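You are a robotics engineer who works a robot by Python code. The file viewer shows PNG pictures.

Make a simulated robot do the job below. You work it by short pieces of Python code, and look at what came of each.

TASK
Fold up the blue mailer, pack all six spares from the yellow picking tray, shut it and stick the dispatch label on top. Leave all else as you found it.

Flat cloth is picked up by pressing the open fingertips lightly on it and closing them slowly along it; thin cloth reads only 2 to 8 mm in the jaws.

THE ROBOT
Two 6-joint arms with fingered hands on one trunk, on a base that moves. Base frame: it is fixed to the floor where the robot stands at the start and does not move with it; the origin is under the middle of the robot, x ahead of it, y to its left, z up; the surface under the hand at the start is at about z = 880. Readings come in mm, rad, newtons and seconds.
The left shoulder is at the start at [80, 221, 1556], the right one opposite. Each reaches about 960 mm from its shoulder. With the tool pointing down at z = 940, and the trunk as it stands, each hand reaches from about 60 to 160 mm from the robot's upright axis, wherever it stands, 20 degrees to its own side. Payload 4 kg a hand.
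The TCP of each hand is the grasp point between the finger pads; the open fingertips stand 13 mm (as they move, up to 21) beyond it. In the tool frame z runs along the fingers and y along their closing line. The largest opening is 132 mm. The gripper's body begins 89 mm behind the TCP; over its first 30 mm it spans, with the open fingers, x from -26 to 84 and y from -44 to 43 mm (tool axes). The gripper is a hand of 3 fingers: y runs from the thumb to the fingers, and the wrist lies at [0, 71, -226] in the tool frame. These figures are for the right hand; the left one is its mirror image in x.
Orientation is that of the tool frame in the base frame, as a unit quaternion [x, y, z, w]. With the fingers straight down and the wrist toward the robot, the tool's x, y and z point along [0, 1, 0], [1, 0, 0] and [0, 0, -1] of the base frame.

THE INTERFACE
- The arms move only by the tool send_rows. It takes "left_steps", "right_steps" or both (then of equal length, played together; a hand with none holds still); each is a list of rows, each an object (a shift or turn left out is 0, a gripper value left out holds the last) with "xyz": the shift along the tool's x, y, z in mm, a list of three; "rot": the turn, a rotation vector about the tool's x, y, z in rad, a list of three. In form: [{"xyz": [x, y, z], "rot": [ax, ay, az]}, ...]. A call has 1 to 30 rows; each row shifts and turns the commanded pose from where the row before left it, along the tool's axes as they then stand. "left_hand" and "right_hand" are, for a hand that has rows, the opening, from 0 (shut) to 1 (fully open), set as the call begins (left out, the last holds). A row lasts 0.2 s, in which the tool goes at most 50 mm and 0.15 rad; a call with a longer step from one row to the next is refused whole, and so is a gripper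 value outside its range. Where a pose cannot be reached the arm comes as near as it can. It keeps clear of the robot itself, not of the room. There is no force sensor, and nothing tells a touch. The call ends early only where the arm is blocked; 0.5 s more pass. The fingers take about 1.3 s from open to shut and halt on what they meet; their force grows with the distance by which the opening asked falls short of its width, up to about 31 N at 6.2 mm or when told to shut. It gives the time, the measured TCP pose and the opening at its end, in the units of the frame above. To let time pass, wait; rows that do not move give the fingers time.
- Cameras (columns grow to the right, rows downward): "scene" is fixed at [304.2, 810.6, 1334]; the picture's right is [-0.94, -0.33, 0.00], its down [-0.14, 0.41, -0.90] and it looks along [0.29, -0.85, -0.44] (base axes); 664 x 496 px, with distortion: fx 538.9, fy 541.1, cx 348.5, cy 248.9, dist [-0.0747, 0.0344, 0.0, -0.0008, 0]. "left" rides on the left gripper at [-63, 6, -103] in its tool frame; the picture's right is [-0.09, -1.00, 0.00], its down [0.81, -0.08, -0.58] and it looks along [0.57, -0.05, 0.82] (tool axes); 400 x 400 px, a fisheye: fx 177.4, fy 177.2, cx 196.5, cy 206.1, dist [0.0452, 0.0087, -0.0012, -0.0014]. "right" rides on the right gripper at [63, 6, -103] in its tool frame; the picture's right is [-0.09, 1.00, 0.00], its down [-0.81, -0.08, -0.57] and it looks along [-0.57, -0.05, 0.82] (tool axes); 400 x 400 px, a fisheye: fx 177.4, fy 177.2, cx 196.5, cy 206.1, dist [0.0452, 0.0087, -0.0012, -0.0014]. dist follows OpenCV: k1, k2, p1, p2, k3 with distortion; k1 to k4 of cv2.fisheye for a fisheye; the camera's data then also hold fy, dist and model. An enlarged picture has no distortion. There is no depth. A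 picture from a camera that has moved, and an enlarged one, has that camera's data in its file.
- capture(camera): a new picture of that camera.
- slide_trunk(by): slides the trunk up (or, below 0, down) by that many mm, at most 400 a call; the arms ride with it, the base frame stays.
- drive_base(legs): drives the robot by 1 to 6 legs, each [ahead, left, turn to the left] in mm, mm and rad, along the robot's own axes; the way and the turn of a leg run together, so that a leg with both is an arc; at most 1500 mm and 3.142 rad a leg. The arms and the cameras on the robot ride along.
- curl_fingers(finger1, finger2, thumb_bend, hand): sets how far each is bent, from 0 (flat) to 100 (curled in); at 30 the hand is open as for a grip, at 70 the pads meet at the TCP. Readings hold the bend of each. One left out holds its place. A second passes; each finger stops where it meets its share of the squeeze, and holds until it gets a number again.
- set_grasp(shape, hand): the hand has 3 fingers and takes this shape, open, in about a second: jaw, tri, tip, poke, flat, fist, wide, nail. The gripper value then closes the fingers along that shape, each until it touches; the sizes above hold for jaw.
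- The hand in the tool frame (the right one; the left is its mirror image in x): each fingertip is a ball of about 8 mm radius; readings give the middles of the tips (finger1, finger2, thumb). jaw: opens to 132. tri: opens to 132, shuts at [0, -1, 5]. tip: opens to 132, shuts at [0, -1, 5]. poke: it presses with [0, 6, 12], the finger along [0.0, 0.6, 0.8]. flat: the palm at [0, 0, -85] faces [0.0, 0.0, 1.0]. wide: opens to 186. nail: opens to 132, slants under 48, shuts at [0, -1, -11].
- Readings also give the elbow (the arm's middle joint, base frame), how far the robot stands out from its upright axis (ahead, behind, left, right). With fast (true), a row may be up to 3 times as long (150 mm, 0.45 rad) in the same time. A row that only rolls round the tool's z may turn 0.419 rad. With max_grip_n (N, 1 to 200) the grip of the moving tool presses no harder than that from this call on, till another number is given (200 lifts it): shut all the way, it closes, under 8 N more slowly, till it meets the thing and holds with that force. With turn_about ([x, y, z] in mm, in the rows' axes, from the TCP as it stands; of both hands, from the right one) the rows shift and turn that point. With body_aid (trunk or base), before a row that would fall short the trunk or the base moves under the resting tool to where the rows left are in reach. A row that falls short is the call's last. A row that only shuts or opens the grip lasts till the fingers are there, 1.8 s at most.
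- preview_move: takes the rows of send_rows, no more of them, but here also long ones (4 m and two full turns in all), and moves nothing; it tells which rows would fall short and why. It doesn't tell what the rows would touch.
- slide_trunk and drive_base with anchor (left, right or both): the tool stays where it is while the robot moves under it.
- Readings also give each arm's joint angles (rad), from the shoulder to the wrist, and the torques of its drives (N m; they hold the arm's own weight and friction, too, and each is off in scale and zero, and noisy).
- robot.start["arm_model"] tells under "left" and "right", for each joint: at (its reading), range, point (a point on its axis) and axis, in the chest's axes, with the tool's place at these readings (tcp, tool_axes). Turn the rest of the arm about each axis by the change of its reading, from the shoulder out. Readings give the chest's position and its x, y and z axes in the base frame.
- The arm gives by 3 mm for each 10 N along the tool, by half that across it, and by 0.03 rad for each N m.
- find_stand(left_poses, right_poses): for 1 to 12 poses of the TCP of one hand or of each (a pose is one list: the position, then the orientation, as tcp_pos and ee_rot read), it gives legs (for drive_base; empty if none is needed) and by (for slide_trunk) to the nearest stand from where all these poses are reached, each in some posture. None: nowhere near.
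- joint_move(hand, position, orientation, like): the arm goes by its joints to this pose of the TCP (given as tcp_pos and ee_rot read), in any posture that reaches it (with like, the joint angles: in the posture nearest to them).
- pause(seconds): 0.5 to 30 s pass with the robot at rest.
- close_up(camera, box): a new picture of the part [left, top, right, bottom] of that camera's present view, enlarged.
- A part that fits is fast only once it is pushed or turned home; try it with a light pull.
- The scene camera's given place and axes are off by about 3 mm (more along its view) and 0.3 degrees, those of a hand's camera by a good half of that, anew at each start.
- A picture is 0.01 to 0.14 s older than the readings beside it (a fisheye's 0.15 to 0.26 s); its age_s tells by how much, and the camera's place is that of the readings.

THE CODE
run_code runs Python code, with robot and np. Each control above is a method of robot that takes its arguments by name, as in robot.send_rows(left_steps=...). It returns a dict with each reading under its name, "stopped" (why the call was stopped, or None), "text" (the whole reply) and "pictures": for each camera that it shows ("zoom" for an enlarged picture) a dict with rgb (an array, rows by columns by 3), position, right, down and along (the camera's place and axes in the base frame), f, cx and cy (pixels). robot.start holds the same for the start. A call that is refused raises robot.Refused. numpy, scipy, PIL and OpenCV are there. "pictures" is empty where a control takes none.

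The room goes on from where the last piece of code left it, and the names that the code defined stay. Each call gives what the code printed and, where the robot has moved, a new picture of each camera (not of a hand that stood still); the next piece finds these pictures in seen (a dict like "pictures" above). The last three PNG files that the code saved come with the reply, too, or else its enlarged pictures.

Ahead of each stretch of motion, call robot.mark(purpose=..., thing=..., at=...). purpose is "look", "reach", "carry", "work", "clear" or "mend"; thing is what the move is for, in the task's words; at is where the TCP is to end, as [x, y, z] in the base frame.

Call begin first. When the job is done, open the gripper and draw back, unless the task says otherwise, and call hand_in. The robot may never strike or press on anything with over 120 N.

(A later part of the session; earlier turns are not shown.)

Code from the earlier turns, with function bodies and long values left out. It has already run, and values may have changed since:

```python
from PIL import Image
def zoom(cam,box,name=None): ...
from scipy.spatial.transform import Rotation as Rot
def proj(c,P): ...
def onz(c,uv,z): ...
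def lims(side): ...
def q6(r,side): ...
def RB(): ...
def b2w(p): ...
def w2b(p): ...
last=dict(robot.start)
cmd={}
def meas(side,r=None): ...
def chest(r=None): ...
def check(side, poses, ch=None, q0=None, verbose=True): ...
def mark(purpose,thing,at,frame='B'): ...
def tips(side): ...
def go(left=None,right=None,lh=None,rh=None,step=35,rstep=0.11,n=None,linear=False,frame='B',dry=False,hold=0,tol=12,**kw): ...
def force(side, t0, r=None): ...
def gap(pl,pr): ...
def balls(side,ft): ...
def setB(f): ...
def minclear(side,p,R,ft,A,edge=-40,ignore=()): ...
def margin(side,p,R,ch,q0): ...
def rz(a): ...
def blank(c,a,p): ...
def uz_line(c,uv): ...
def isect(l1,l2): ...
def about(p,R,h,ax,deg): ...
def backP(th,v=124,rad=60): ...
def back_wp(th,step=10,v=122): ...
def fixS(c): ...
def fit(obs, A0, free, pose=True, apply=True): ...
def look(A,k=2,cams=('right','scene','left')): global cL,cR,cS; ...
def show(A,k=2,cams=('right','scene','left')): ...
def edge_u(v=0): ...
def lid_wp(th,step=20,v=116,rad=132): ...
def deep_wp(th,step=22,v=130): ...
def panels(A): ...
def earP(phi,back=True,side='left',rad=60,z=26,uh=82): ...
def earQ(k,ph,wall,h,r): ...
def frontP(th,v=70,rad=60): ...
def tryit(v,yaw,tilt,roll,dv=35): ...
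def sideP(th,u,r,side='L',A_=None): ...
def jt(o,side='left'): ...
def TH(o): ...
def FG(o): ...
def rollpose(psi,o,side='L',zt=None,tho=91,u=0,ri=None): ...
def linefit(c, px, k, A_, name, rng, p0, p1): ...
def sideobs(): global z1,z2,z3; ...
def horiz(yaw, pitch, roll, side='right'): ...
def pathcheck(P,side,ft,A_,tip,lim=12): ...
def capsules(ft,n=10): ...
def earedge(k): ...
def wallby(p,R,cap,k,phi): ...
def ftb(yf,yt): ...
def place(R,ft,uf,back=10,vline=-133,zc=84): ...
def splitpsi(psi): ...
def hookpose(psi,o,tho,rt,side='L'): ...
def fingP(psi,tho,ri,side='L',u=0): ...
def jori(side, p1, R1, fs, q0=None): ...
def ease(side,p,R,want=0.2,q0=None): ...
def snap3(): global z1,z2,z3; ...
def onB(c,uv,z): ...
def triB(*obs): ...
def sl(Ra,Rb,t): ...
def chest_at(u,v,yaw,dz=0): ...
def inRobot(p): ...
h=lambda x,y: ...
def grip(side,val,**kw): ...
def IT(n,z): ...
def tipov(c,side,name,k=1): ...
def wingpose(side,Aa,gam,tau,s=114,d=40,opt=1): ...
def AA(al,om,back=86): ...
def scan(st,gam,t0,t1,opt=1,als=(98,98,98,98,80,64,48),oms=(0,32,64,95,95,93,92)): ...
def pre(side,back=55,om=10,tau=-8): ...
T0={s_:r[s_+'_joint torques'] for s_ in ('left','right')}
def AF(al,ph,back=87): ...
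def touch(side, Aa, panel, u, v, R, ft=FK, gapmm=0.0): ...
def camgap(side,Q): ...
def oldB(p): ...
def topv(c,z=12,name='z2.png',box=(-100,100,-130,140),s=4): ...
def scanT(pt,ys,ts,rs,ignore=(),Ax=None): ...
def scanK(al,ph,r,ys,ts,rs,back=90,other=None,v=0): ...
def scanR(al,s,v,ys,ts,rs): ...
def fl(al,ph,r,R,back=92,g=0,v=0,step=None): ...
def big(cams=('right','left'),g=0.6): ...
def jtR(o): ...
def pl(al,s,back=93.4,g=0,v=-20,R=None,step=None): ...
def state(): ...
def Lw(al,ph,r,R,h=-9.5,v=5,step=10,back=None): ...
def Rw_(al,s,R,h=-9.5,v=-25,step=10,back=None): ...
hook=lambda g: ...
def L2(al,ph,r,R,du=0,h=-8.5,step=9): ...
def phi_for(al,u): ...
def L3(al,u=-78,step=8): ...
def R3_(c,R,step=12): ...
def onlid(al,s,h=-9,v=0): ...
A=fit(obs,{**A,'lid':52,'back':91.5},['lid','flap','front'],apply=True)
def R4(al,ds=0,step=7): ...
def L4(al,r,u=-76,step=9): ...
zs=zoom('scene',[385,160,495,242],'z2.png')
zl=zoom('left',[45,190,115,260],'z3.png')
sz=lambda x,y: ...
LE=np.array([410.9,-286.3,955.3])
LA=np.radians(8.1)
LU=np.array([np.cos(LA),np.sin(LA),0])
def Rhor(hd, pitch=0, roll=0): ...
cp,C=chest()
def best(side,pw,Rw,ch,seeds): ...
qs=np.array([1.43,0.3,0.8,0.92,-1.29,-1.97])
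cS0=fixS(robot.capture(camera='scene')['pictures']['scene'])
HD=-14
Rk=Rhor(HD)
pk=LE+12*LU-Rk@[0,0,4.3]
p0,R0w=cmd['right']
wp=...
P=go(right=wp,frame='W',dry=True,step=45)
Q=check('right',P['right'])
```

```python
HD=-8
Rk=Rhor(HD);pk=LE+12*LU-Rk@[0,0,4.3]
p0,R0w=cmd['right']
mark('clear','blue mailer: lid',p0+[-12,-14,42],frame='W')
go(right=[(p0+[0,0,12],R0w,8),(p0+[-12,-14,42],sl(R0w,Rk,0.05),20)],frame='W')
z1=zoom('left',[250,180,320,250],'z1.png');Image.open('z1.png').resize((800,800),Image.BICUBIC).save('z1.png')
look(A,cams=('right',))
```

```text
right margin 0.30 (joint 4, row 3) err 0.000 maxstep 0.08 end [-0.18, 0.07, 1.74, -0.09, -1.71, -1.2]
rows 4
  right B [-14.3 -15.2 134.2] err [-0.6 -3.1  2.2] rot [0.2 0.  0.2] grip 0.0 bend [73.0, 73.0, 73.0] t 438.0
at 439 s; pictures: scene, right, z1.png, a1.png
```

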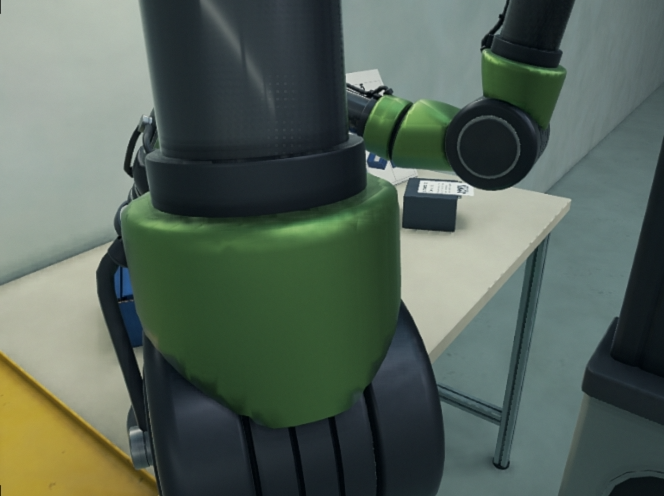

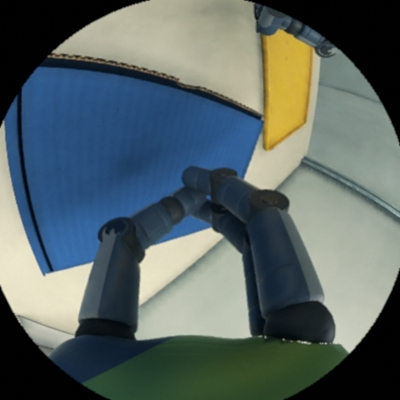

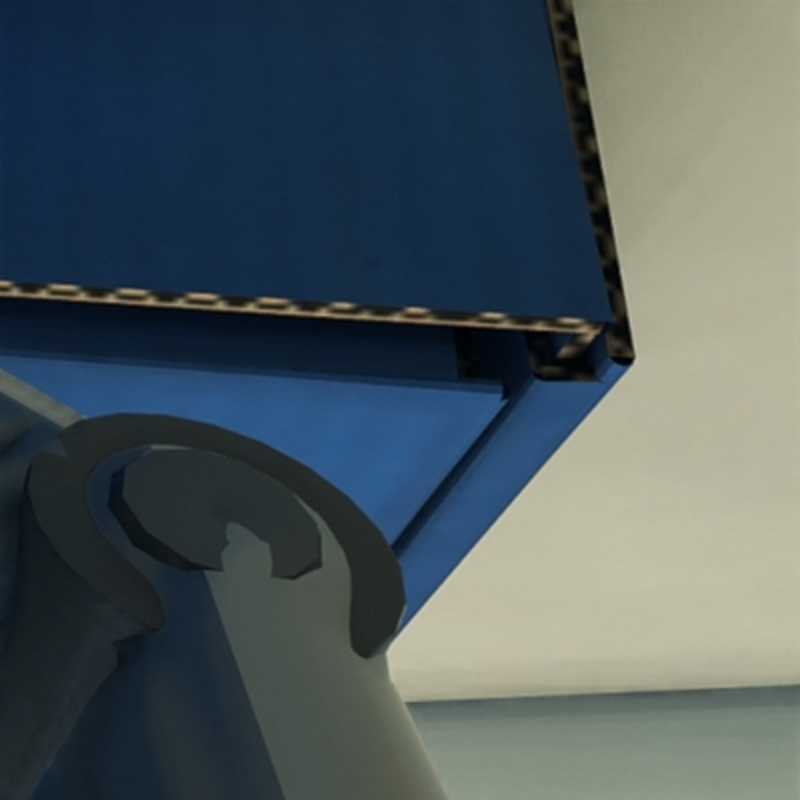

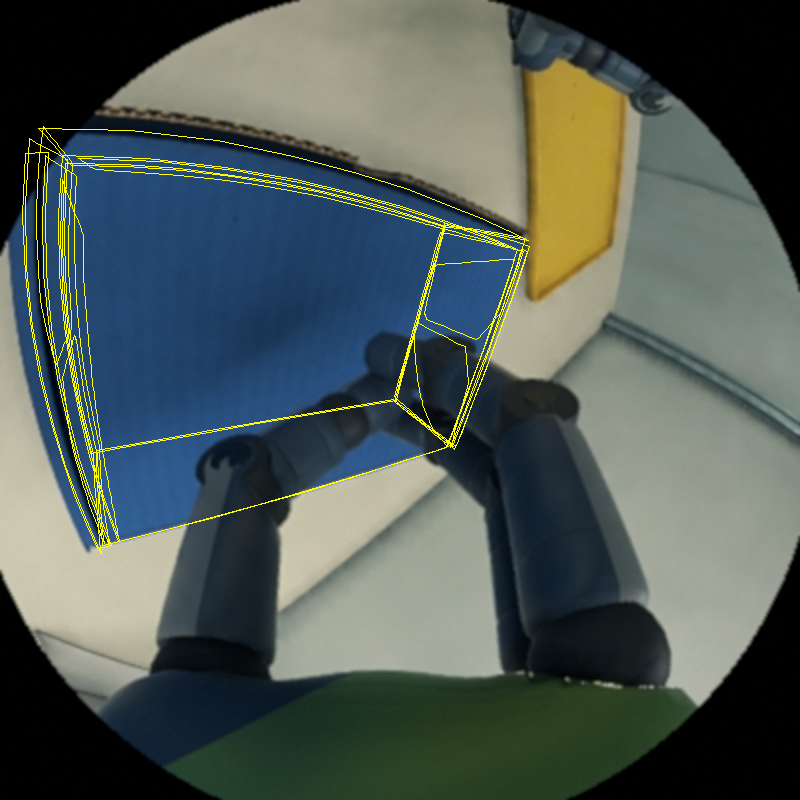

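```python
wp=[(np.array([680,120,1040.]),sl(R0w,Rk,0.2)),(np.array([480,-90,1040.]),sl(R0w,Rk,0.65)),(pk-58*Rk[:,2]+[0,25,22],sl(R0w,Rk,0.97)),(pk-42*Rk[:,2]+[0,0,0],Rk,20)]
P=go(right=wp,frame='W',dry=True,step=45)
mark('reach','dispatch label',wp[-1][0],frame='W')
go(right=wp,frame='W',step=45,rh=0.25)
print(meas('right')[0].round(1),cmd['right'][0].round(1),np.array([b2w(t) for t in tips('right')]).round(1))
T0['right']=last['right_joint torques']
cR=robot.capture(camera='right')['pictures']['right'];big(('right',),g=0.8)
zs=zoom('scene',[410,150,520,232],'z2.png');Image.open('z2.png').resize((1100,820),Image.BICUBIC).save('z2.png')
z1=zoom('left',[250,180,320,250],'z1.png');Image.open('z1.png').resize((800,800),Image.BICUBIC).save('z1.png')
```

```text
right margin 0.30 (joint 0, row 14) err 0.000 maxstep 0.21 end [1.53, 0.39, 0.67, 0.89, -1.35, -2.05]
rows 17 every row is in reach
right fingertips at the last pose, as now bent (base frame): [[381.0, -268.0, 956.0], [378.0, -292.0, 955.0], [377.0, -279.0, 955.0]]
right margin 0.30 (joint 0, row 14) err 0.000 maxstep 0.21 end [1.53, 0.39, 0.67, 0.89, -1.35, -2.05]
rows 17
  right B [  97.1 -604.3   73.4] err [ 1.4 -3.8 -1.9] rot [ 0.5 -0.2  0. ] grip 32.8 bend [60.0, 60.0, 60.0] t 442.9
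[ 375.  -281.7  953.4] [ 376.9 -278.2  955.3] [[ 381.6 -270.8  977.1]
 [ 378.1 -294.1  976.9]
 [ 379.4 -281.6  927.9]]
at 443 s; pictures: scene, right, b_right.png, z2.png, z1.png
```

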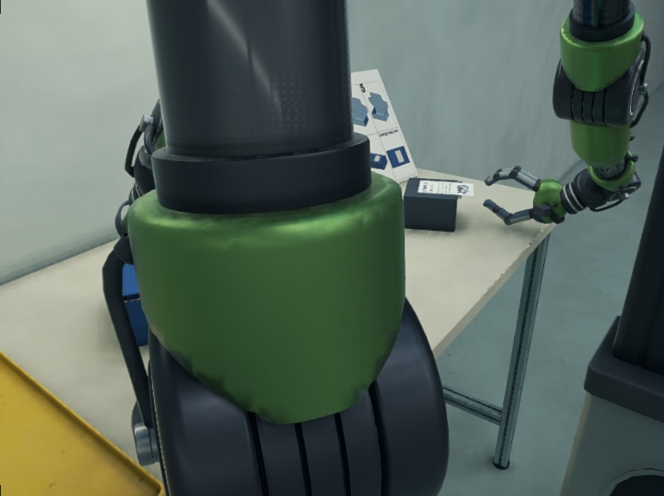

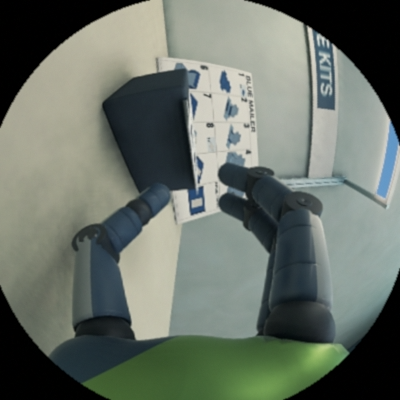

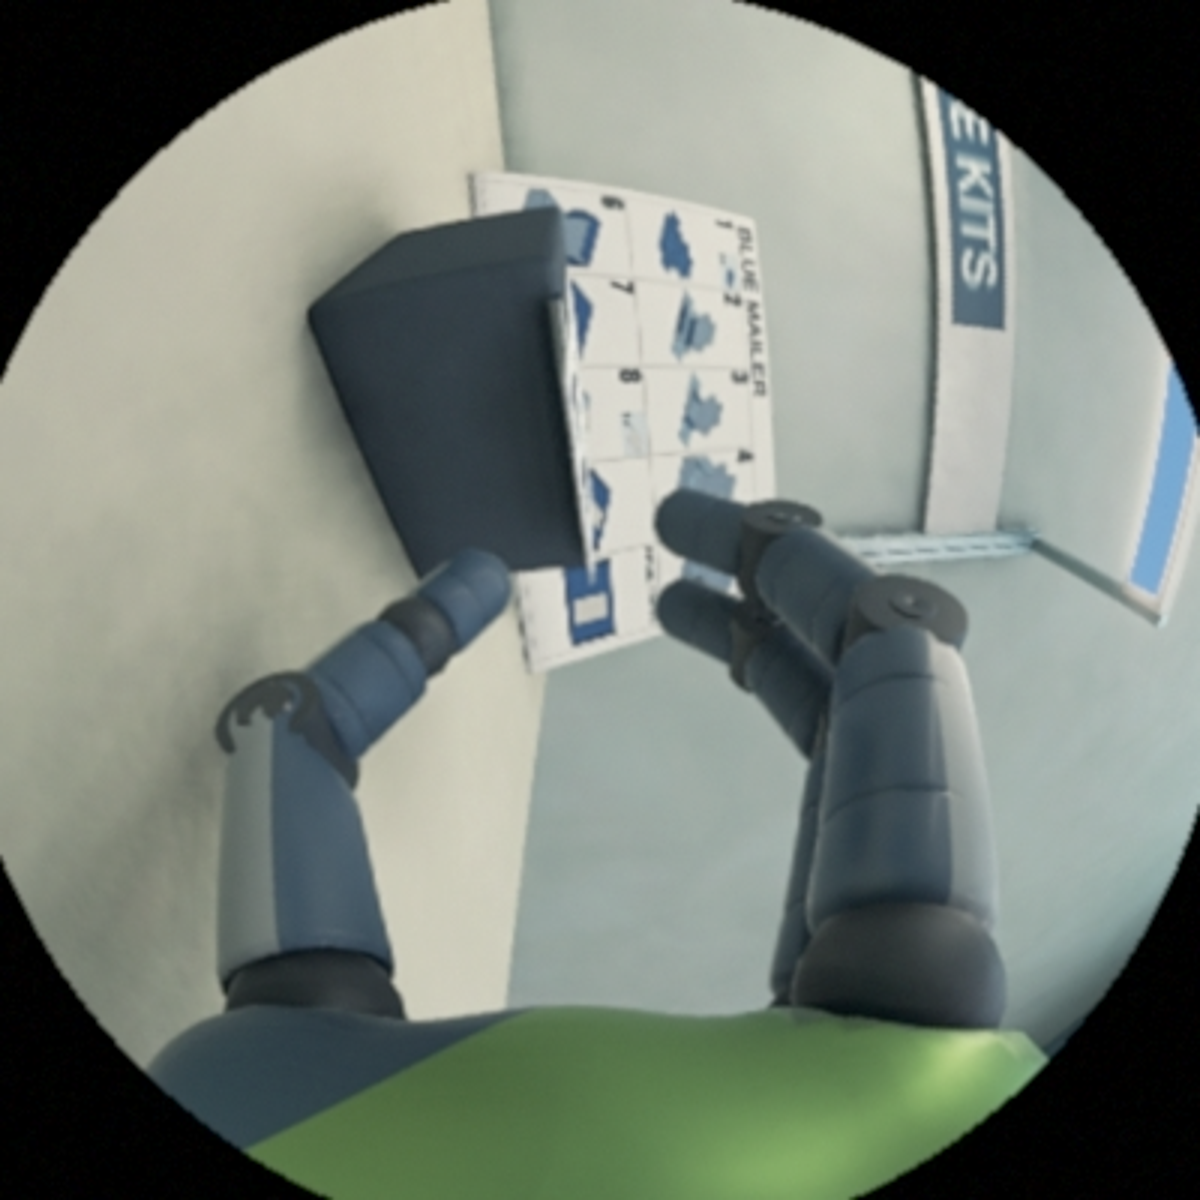

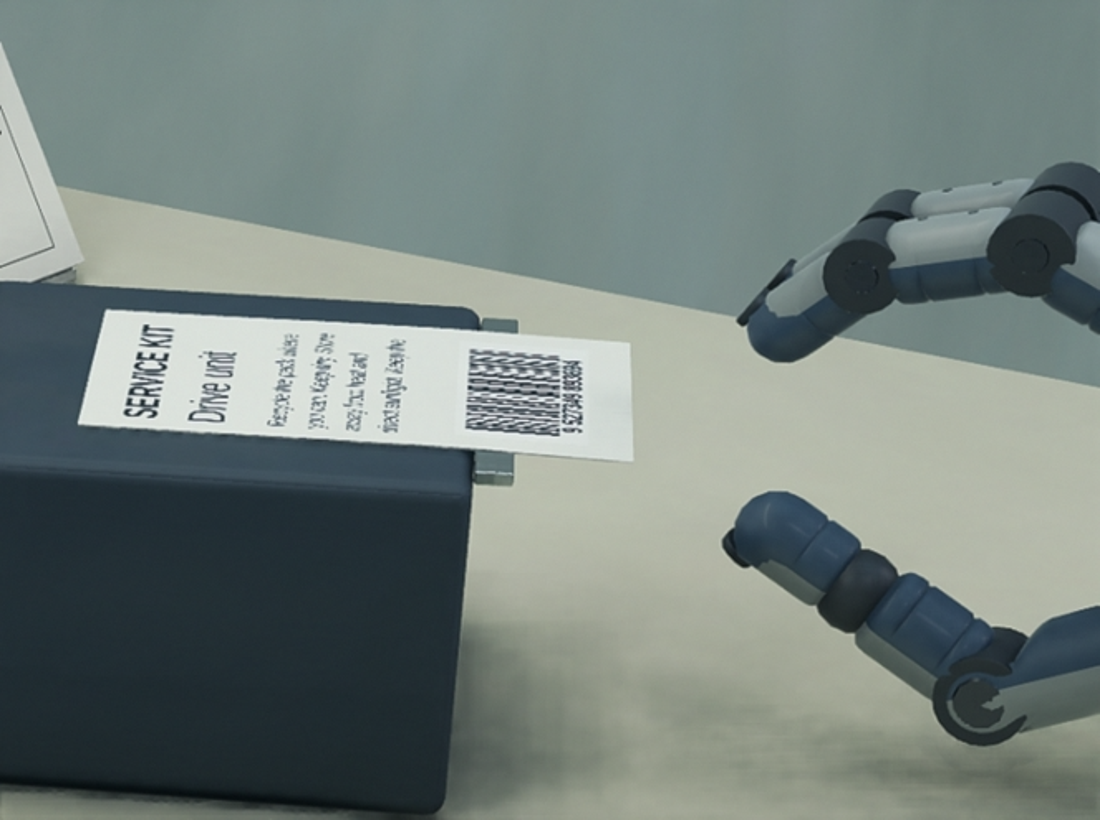

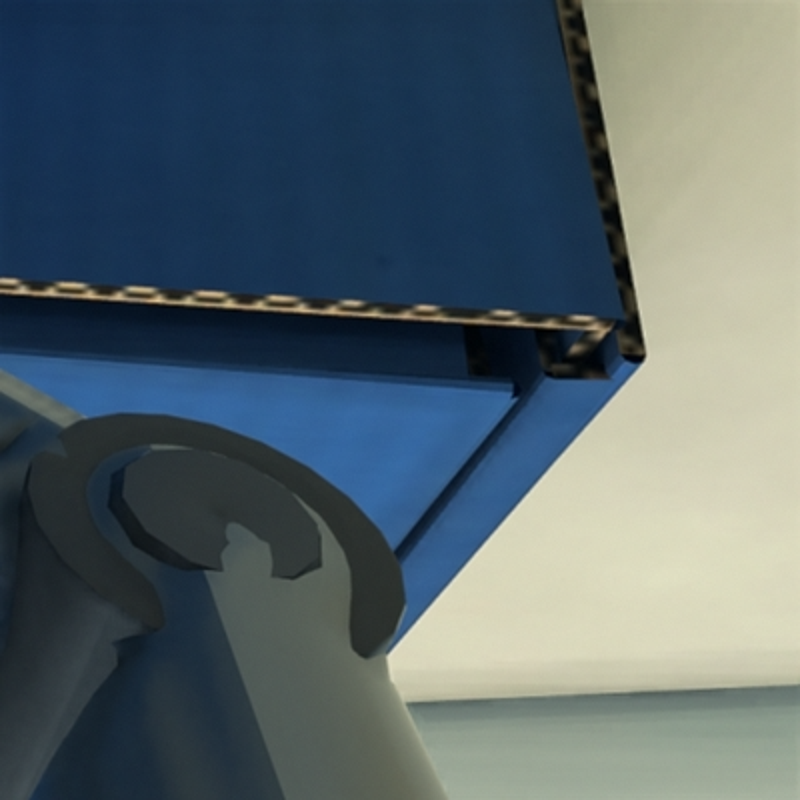

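```python
zr=zoom('right',[135,85,245,225],'z1.png');print(zr['rgb'].shape);Image.open('z1.png').resize((1000,1000),Image.BICUBIC).save('z1.png')
tw=np.array([b2w(t) for t in tips('right')])
print('tips in scene zoom',((proj(fixS(zs),tw)+.5)*[1100/664,820/498]).round())
Lc=np.array([[405.6,-248.3,955.3],[416.2,-324.3,955.3],[519,-232.2,955.3],[529.6,-308.2,955.3]])
print('label in scene zoom',((proj(fixS(zs),Lc)+.5)*[1100/664,820/498]).round())
print('label in right zoom',((proj(zr,Lc)+.5)*2.5).round(),'tips',((proj(zr,tw)+.5)*2.5).round())
```

```text
(400, 400, 3)
tips in scene zoom [[777. 336.]
 [806. 304.]
 [767. 541.]]
label in scene zoom [[635. 457.]
 [630. 339.]
 [ 77. 421.]
 [105. 307.]]
label in right zoom [[538. 410.]
 [583. 858.]
 [523.  84.]
 [559. 481.]] tips [[764. 687.]
 [759. 869.]
 [331. 816.]]
at 443 s; pictures: z1.png
```

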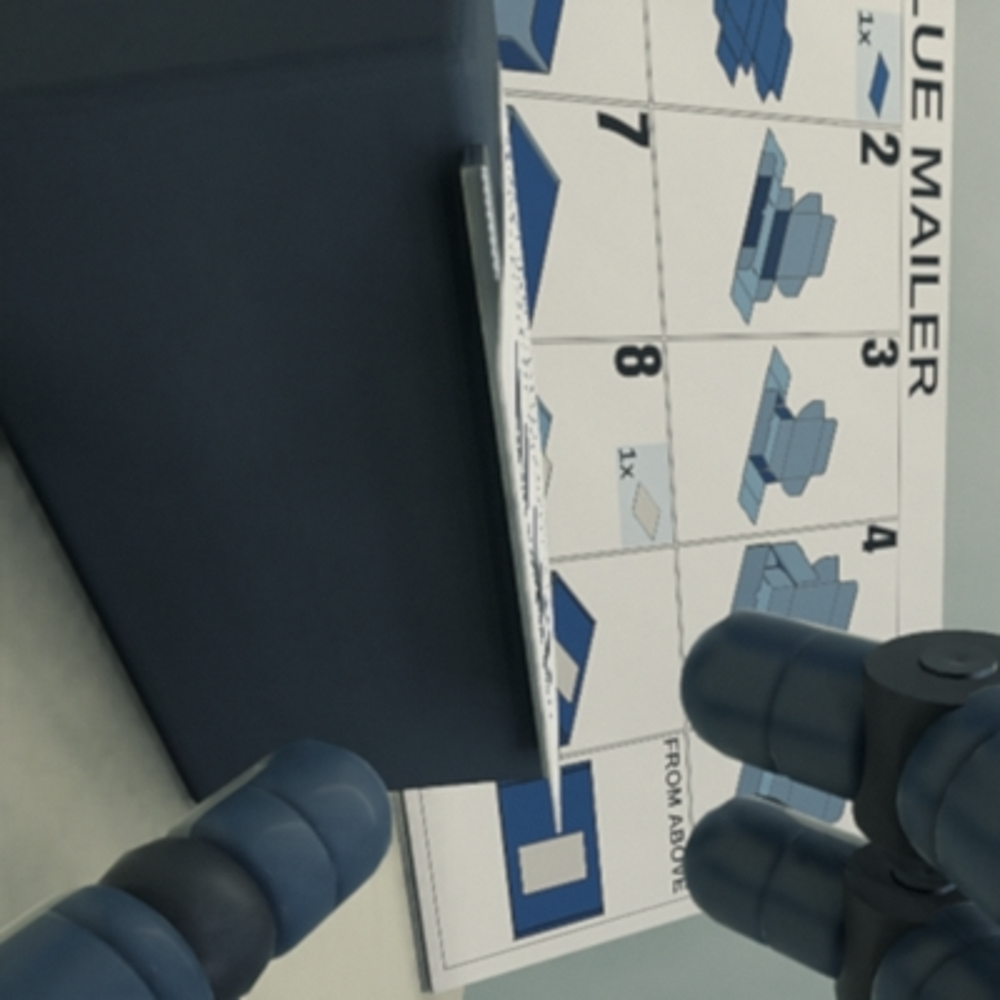

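```python
def Rplace(ax,dl,th):
    # B frame: label axis heading ax, hand offset dl, label pitched down by th
    return (Rot.from_euler('z',ax,degrees=True)*Rot.from_euler('y',th,degrees=True)).as_matrix()@Rhor(dl)
seeds=[np.array(s) for s in ([-0.5,-0.6,1.9,-1.3,-0.9,0],[-0.2,0.1,1.6,-0.1,-1.7,-1.2],[0.2,-0.6,1.8,1.0,-1.5,-1.5],[-0.5,-0.3,1.8,1.5,-1.5,-1.5],[0.,0.5,1.2,-0.8,-1.6,-0.8],[0.3,-0.5,1.9,1.3,-1.3,-2.2])]
for ax in (0,90,180):
  for dl in (-60,-45,-30,-16,0,12):
    R=Rplace(ax,dl,21);a=np.radians(ax);p=np.array([-45*np.cos(a),-45*np.sin(a),120.])
    o=[]
    for dz in (0,-100):
        cp,C=chest();m,q=max([margin('right',p,R,(cp+[0,0,dz],C),s) for s in seeds],key=lambda x:x[0]);o.append((round(m,2),q.round(2).tolist()))
    print(ax,dl,o)
```

```text
0 -60 [(-1, [-0.71, 0.85, 0.24, -0.35, -1.64, 2.21]), (np.float64(-0.09), [-0.7, 0.65, 0.82, -0.4, -2.1, 2.04])]
0 -45 [(np.float64(0.23), [-0.76, 0.55, 0.74, -0.44, -1.78, 1.97]), (np.float64(-0.08), [-0.76, 0.46, 1.18, -0.5, -2.09, 1.8])]
0 -30 [(np.float64(0.26), [-0.8, 0.32, 1.13, -0.5, -1.75, 1.75]), (np.float64(-0.01), [-0.8, 0.3, 1.45, 2.59, 2.01, -1.55])]
0 -16 [(np.float64(0.36), [-0.81, 0.16, 1.38, -0.52, -1.65, 1.56]), (np.float64(0.11), [-0.81, 0.16, 1.67, -0.55, -1.9, 1.41])]
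0 0 [(np.float64(0.54), [-0.79, -0.02, 1.6, -0.49, -1.46, 1.35]), (np.float64(0.29), [-0.79, -0.0, 1.88, -0.49, -1.72, 1.21])]
0 12 [(np.float64(0.72), [-0.75, -0.13, 1.71, -0.43, -1.29, 1.16]), (np.float64(0.45), [-0.75, -0.12, 1.99, -0.41, -1.56, 1.04])]
90 -60 [(np.float64(0.84), [-0.55, -0.28, 1.73, -0.66, -1.04, 0.63]), (np.float64(0.53), [-0.55, -0.3, 2.04, -0.58, -1.27, 0.45])]
90 -45 [(np.float64(0.75), [-0.35, -0.33, 1.82, -0.31, -0.9, 0.09]), (np.float64(0.45), [-0.35, -0.34, 2.12, -0.26, -1.18, -0.0])]
90 -30 [(np.float64(0.73), [-0.13, -0.3, 1.84, 0.09, -0.96, -0.5]), (np.float64(0.44), [-0.13, -0.3, 2.13, 0.08, -1.26, -0.47])]
90 -16 [(np.float64(0.77), [0.03, -0.22, 1.79, 0.33, -1.16, -0.91]), (np.float64(0.49), [0.03, -0.21, 2.08, 0.31, -1.44, -0.81])]
90 0 [(np.float64(0.61), [0.14, -0.08, 1.67, 0.47, -1.4, -1.22]), (np.float64(0.34), [0.14, -0.07, 1.95, 0.47, -1.66, -1.08])]
90 12 [(np.float64(0.45), [0.17, 0.04, 1.53, 0.52, -1.56, -1.39]), (np.float64(0.2), [0.17, 0.05, 1.81, 0.53, -1.81, -1.25])]
180 -60 [(np.float64(0.69), [0.17, 0.31, 1.07, 0.76, -1.31, -2.06]), (np.float64(0.46), [0.17, 0.26, 1.43, 0.73, -1.55, -1.84])]
180 -45 [(np.float64(0.49), [0.14, 0.49, 0.84, 0.66, -1.43, -2.21]), (np.float64(0.31), [0.13, 0.42, 1.24, 0.66, -1.69, -2.0])]
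180 -30 [(np.float64(0.06), [0.08, 0.75, 0.41, 0.55, -1.41, -2.41]), (np.float64(0.22), [0.08, 0.58, 1.01, 0.55, -1.78, -2.18])]
180 -16 [(-1, [0.02, 0.91, 0.24, 0.42, -1.38, -2.53]), (np.float64(0.21), [0.02, 0.75, 0.73, 0.43, -1.8, -2.37])]
180 0 [(-1, [-0.05, 0.95, 0.24, 0.26, -1.44, -2.62]), (-1, [-0.05, 1.05, 0.24, 0.27, -1.64, -2.59])]
180 12 [(-1, [-0.11, 0.97, 0.24, 0.15, -1.48, -2.69]), (-1, [-0.11, 1.08, 0.24, 0.15, -1.67, -2.68])]
at 443 s; pictures: none, as the robot has not moved
```

```python
p0,_=cmd['right']
pg_=p0+[44,0.5,0]
mark('reach','dispatch label',pg_,frame='W')
go(right=[(pg_,Rk,13)],frame='W')
print(np.array([b2w(t) for t in tips('right')]).round(1))
zs=zoom('scene',[410,150,520,232],'z2.png');Image.open('z2.png').resize((1100,820),Image.BICUBIC).save('z2.png')
zr=zoom('right',[145,110,245,230],'z1.png');Image.open('z1.png').resize((900,900),Image.BICUBIC).save('z1.png')
```

```text
right margin 0.36 (joint 0, row 0) err 0.000 maxstep 0.02 end [1.43, 0.33, 0.77, 0.91, -1.31, -1.97]
rows 4
  right B [ 123.8 -568.6   74.6] err [-0.4 -1.6 -0.7] rot [ 0.2 -0.1  0. ] grip 32.8 bend [60.0, 60.0, 60.0] t 444.1
[[ 426.2 -267.5  978.2]
 [ 422.7 -290.8  978.1]
 [ 423.7 -278.4  929.1]]
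at 444 s; pictures: scene, right, z2.png, z1.png
```

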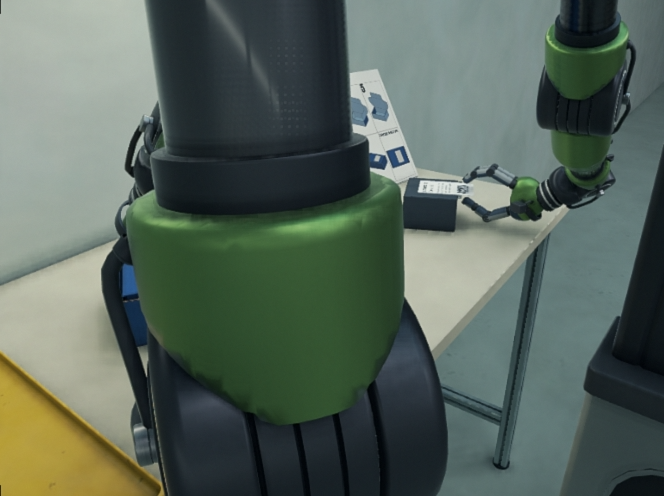

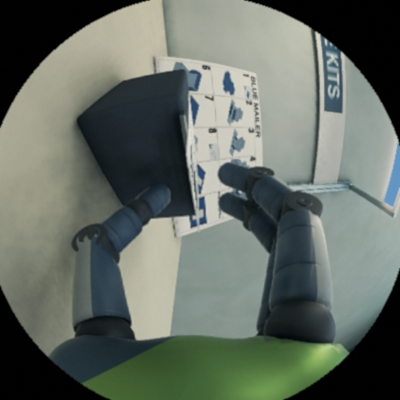

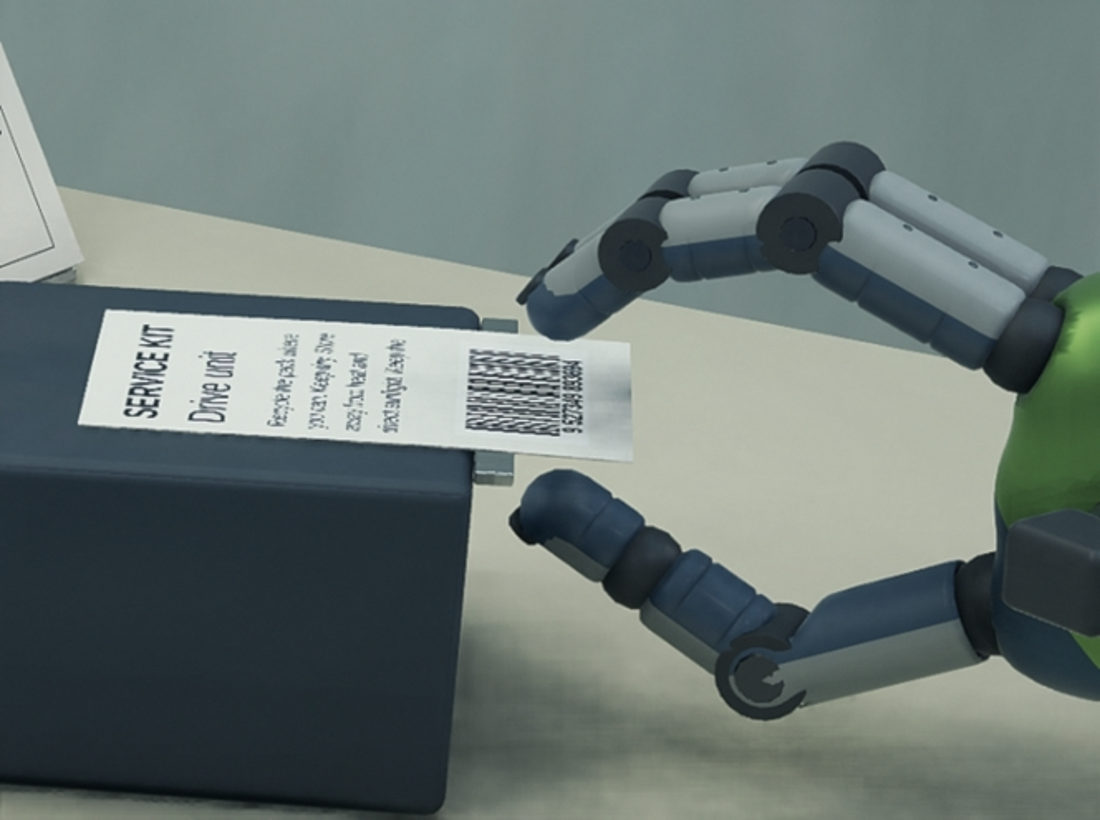

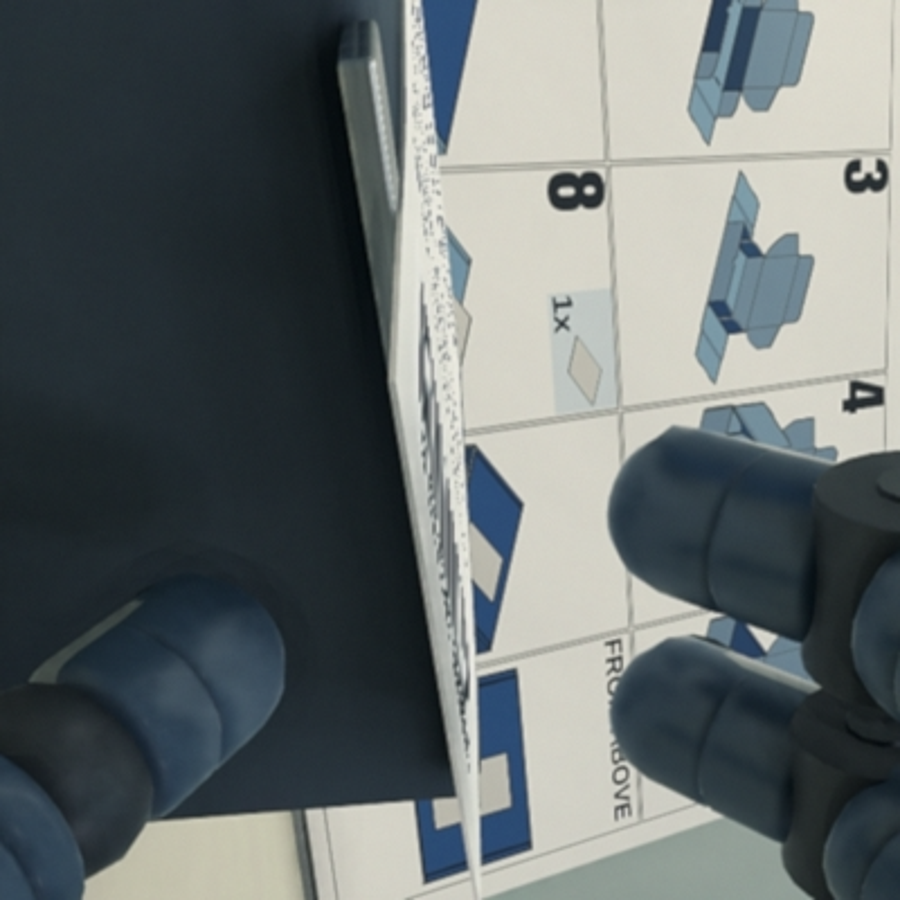

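```python
T0['right']=last['right_joint torques']
go(right=[(pg_+[-1.5,0,-0.5],Rk)],frame='W',rh=0.0,max_grip_n=8,hold=3)
print(last['right_fingertips'],last['right_grip_width'],force('right',T0['right']).round(1))
zs=zoom('scene',[395,160,505,242],'z2.png');Image.open('z2.png').resize((1100,820),Image.BICUBIC).save('z2.png')
zr=zoom('right',[145,110,245,230],'z1.png');Image.open('z1.png').resize((900,900),Image.BICUBIC).save('z1.png')
```

```text
right margin 0.43 (joint 0, row 0) err 0.000 maxstep 0.00 end [1.44, 0.34, 0.76, 0.91, -1.31, -1.97]
rows 4
  right B [ 124.7 -569.9   74.6] err [ 1.5 -1.7 -0.2] rot [ 0.2 -0.1  0. ] grip 0.0 bend [70.0, 70.0, 70.0] t 445.5
[[12.1, 8.1, 5.7], [-11.8, 8.0, 6.1], [-0.1, -8.8, 3.8]] 0.0 [ 2.3  1.4 -0.8]
at 446 s; pictures: scene, right, z2.png, z1.png
```

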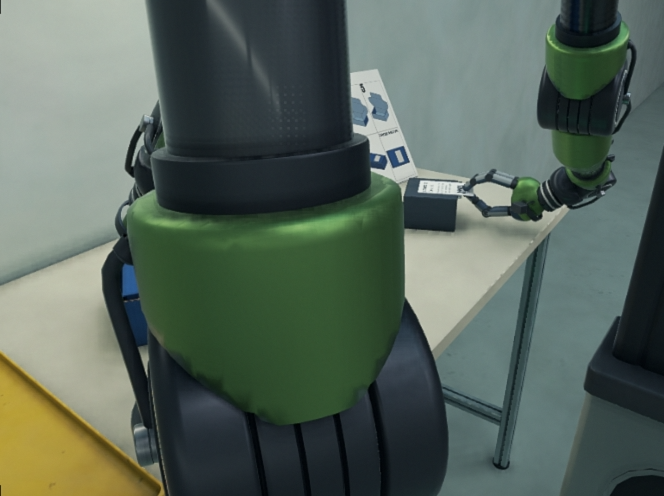

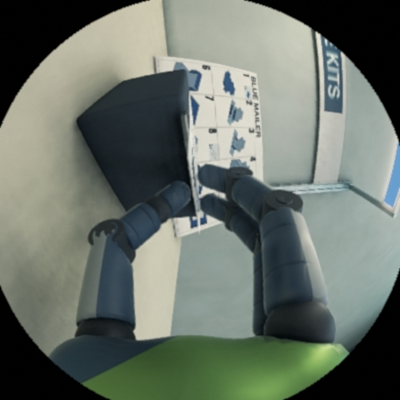

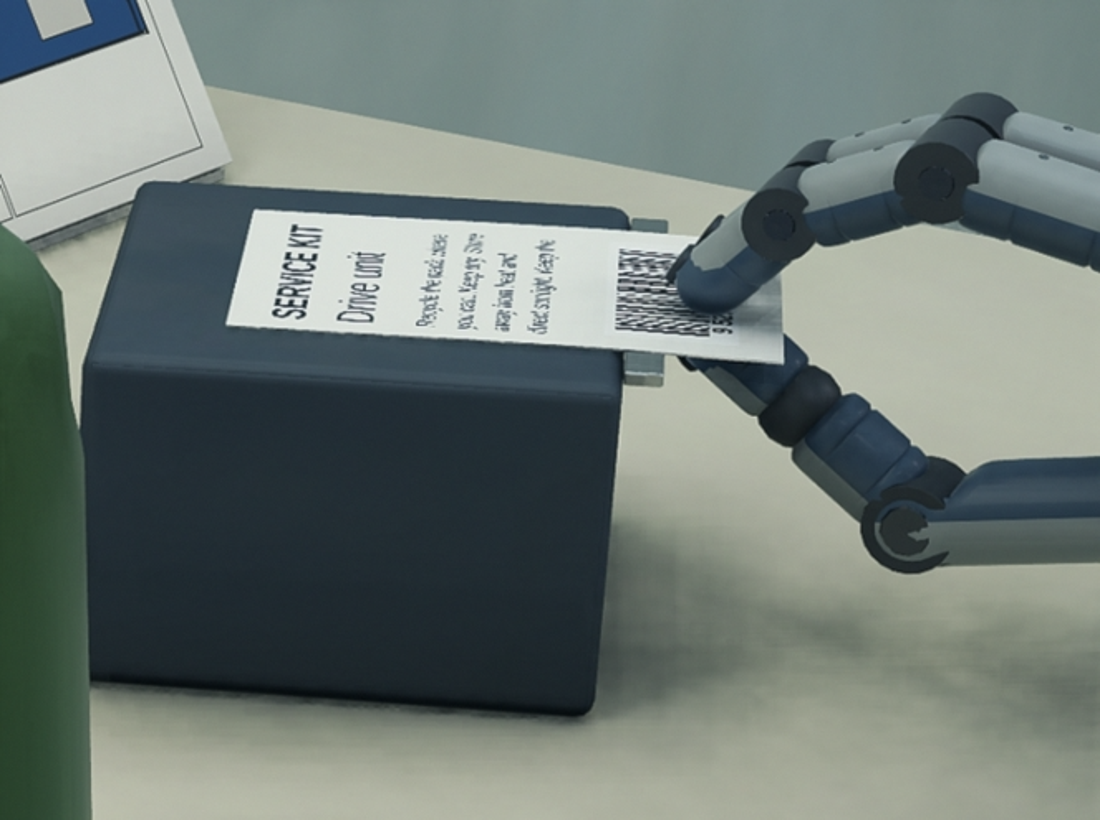

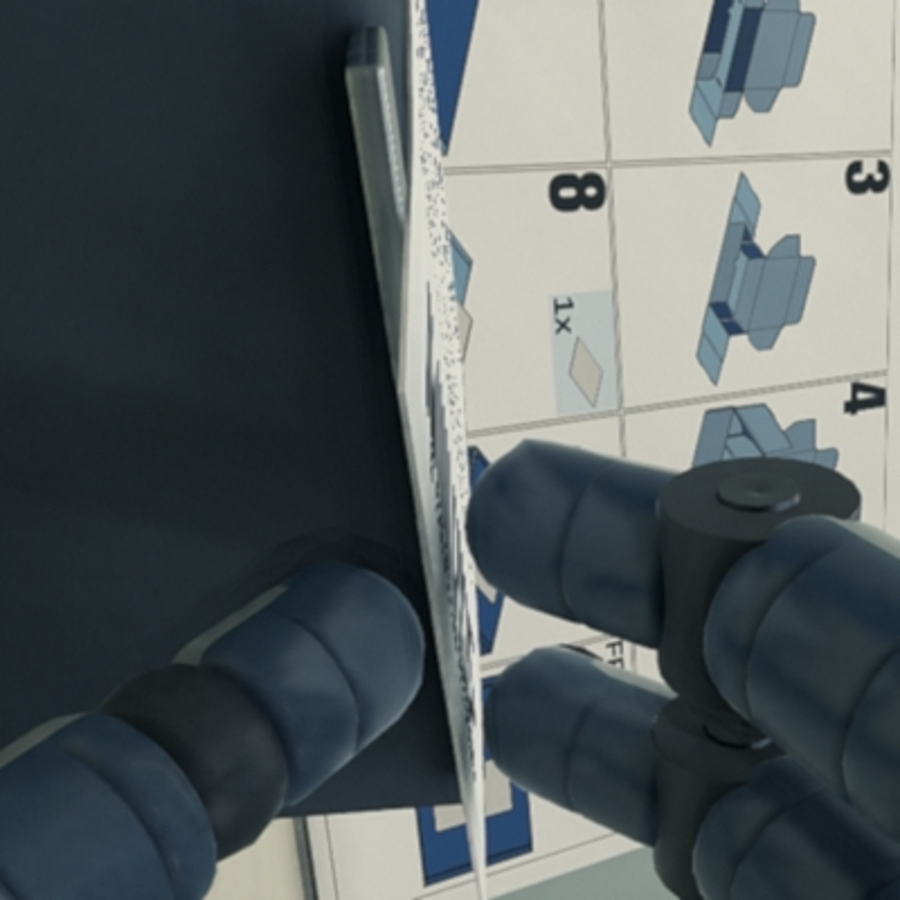

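```python
import time;time.sleep(1.0)
r=robot.close_up(camera='right',box=[165,155,230,220]);zr=r['pictures']['zoom'];print({k:v for k,v in zr.items() if k!='rgb'})
Image.fromarray((np.clip((zr['rgb']/255.)**0.6,0,1)*255).astype(np.uint8)).resize((900,900),Image.BICUBIC).save('z1.png')
```

```text
{'position': array([ 326.3, -202.8,  959.3]), 'right': array([-0. , -0.1,  1. ]), 'down': array([-0.7, -0.7, -0.1]), 'along': array([ 0.7, -0.7, -0.1]), 'f': 1054.6, 'cx': 193.4, 'cy': 315.7, 'age_s': 0.225}
at 446 s; pictures: z1.png
```

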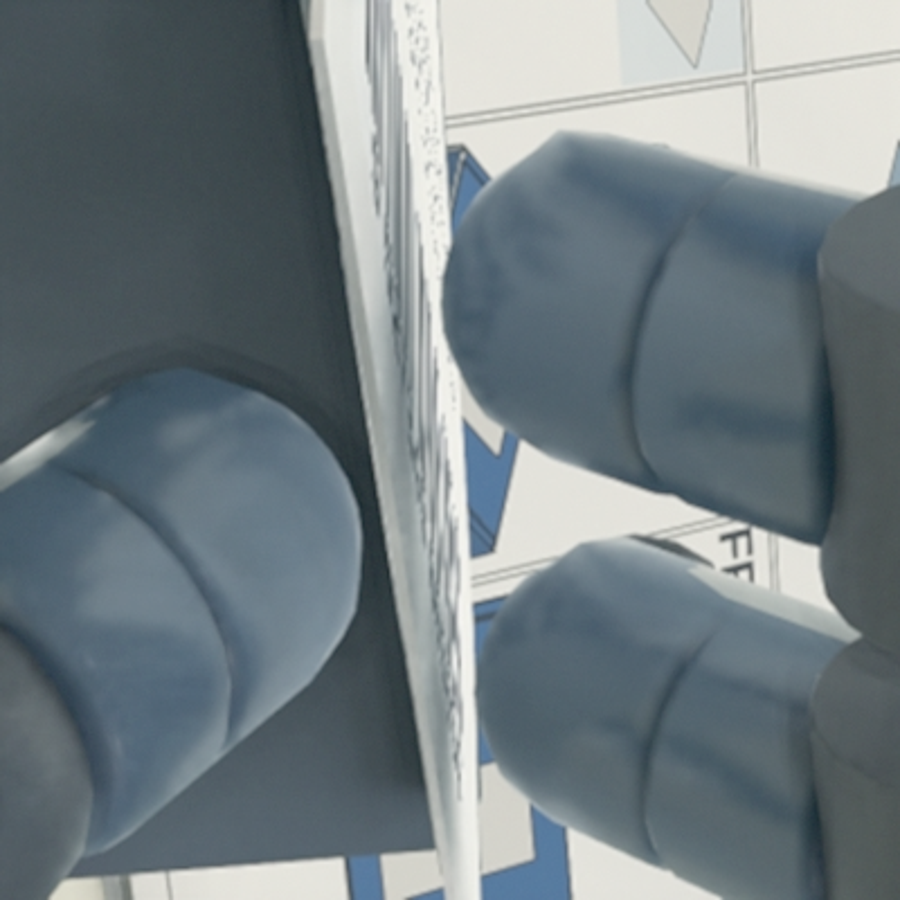

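```python
p0,_=cmd['right']
mark('carry','dispatch label',p0-22*LU+[0,0,24],frame='W')
go(right=[(p0-3*LU+[0,0,3],Rk,3),(p0-22*LU+[0,0,24],Rk,7)],frame='W')
print(last['right_fingertips'],last['right_grip_width'],force('right',T0['right']).round(1))
zs=zoom('scene',[395,150,505,232],'z2.png');Image.open('z2.png').resize((1100,820),Image.BICUBIC).save('z2.png')
zr=zoom('right',[125,90,255,230],'z1.png');Image.open('z1.png').resize((900,900),Image.BICUBIC).save('z1.png')
```

```text
right margin 0.38 (joint 0, row 5) err 0.000 maxstep 0.03 end [1.48, 0.31, 0.89, 0.88, -1.41, -1.92]
rows 6
  right B [ 112.  -589.3   98.7] err [ 0.7 -2.7 -0.1] rot [ 0.1  0.  -0.1] grip 0.0 bend [71.0, 71.0, 70.0] t 447.4
[[12.1, 7.1, 5.2], [-11.8, 6.3, 5.2], [0.3, -5.7, 2.8]] 0.0 [ 3.8  2.3 -1.8]
at 447 s; pictures: scene, right, z2.png, z1.png
```

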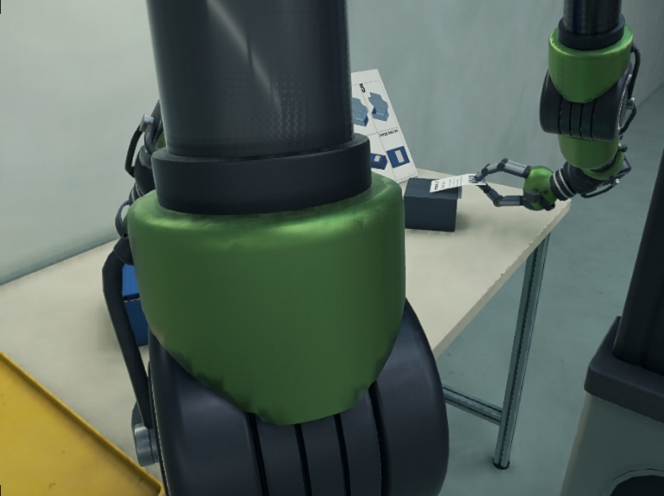

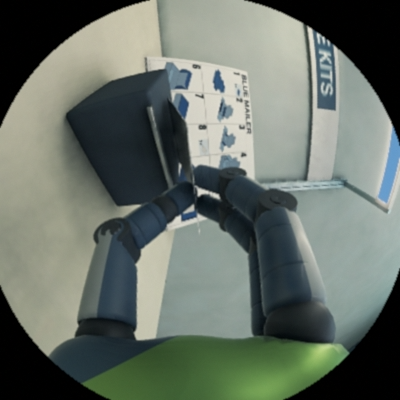

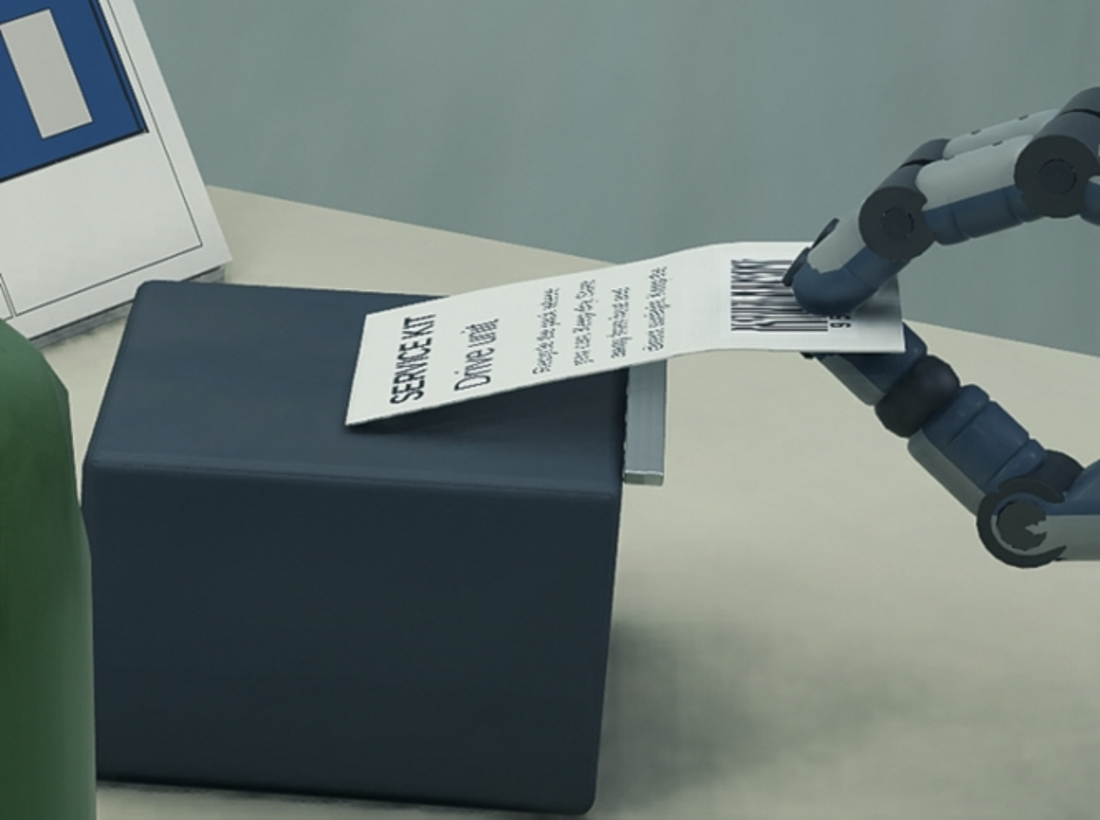

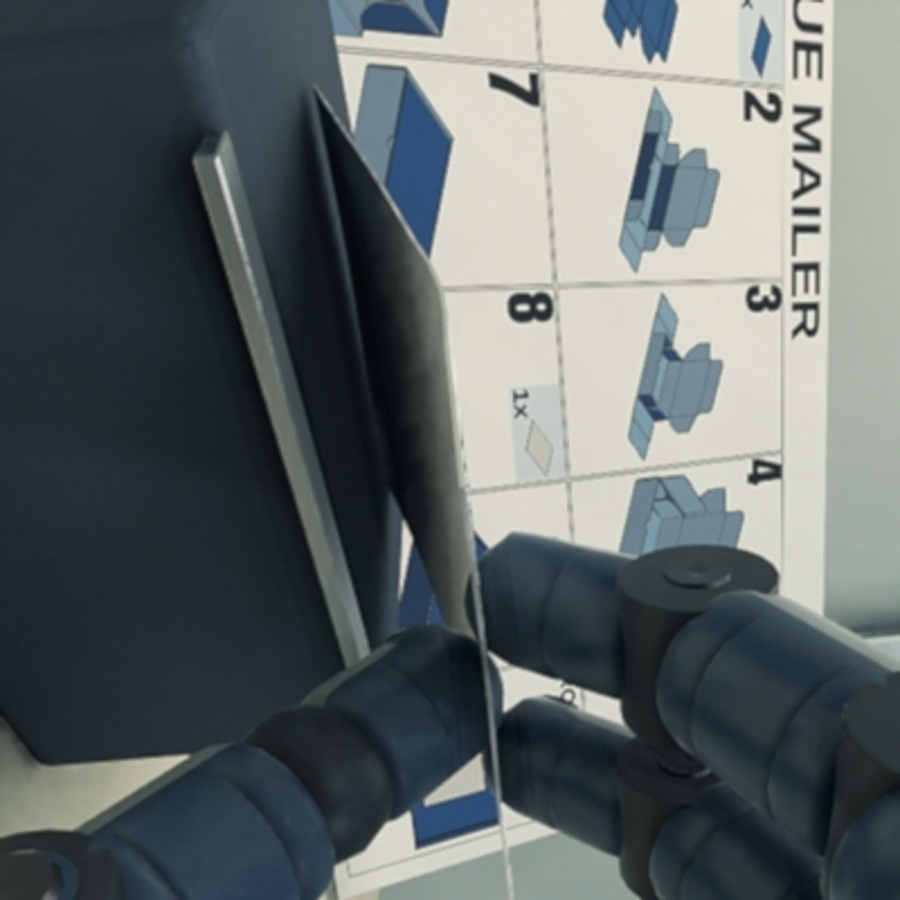

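```python
p0,_=cmd['right']
go(right=[(p0+[-4,8,35],Rk,15),(p0+[0,35,75],Rk,20)],frame='W',max_grip_n=5)
print(last['right_fingertips'],last['right_grip_width'])
zs=zoom('scene',[400,115,530,212],'z2.png');Image.open('z2.png').resize((1100,820),Image.BICUBIC).save('z2.png')
zr=zoom('right',[115,70,255,240],'z1.png');Image.open('z1.png').resize((900,900),Image.BICUBIC).save('z1.png')
```

```text
right margin 0.37 (joint 0, row 4) err 0.000 maxstep 0.11 end [1.5, 0.12, 1.38, 0.86, -1.61, -1.7]
rows 5
  right B [  86.5 -565.   173.5] err [ 1.6 -1.4 -0.3] rot [ 0.2 -0.1 -0.2] grip 0.0 bend [70.0, 71.0, 71.0] t 448.9
[[12.1, 7.1, 5.2], [-11.8, 6.3, 5.2], [0.2, -6.5, 3.2]] 0.0
at 449 s; pictures: scene, right, z2.png, z1.png
```

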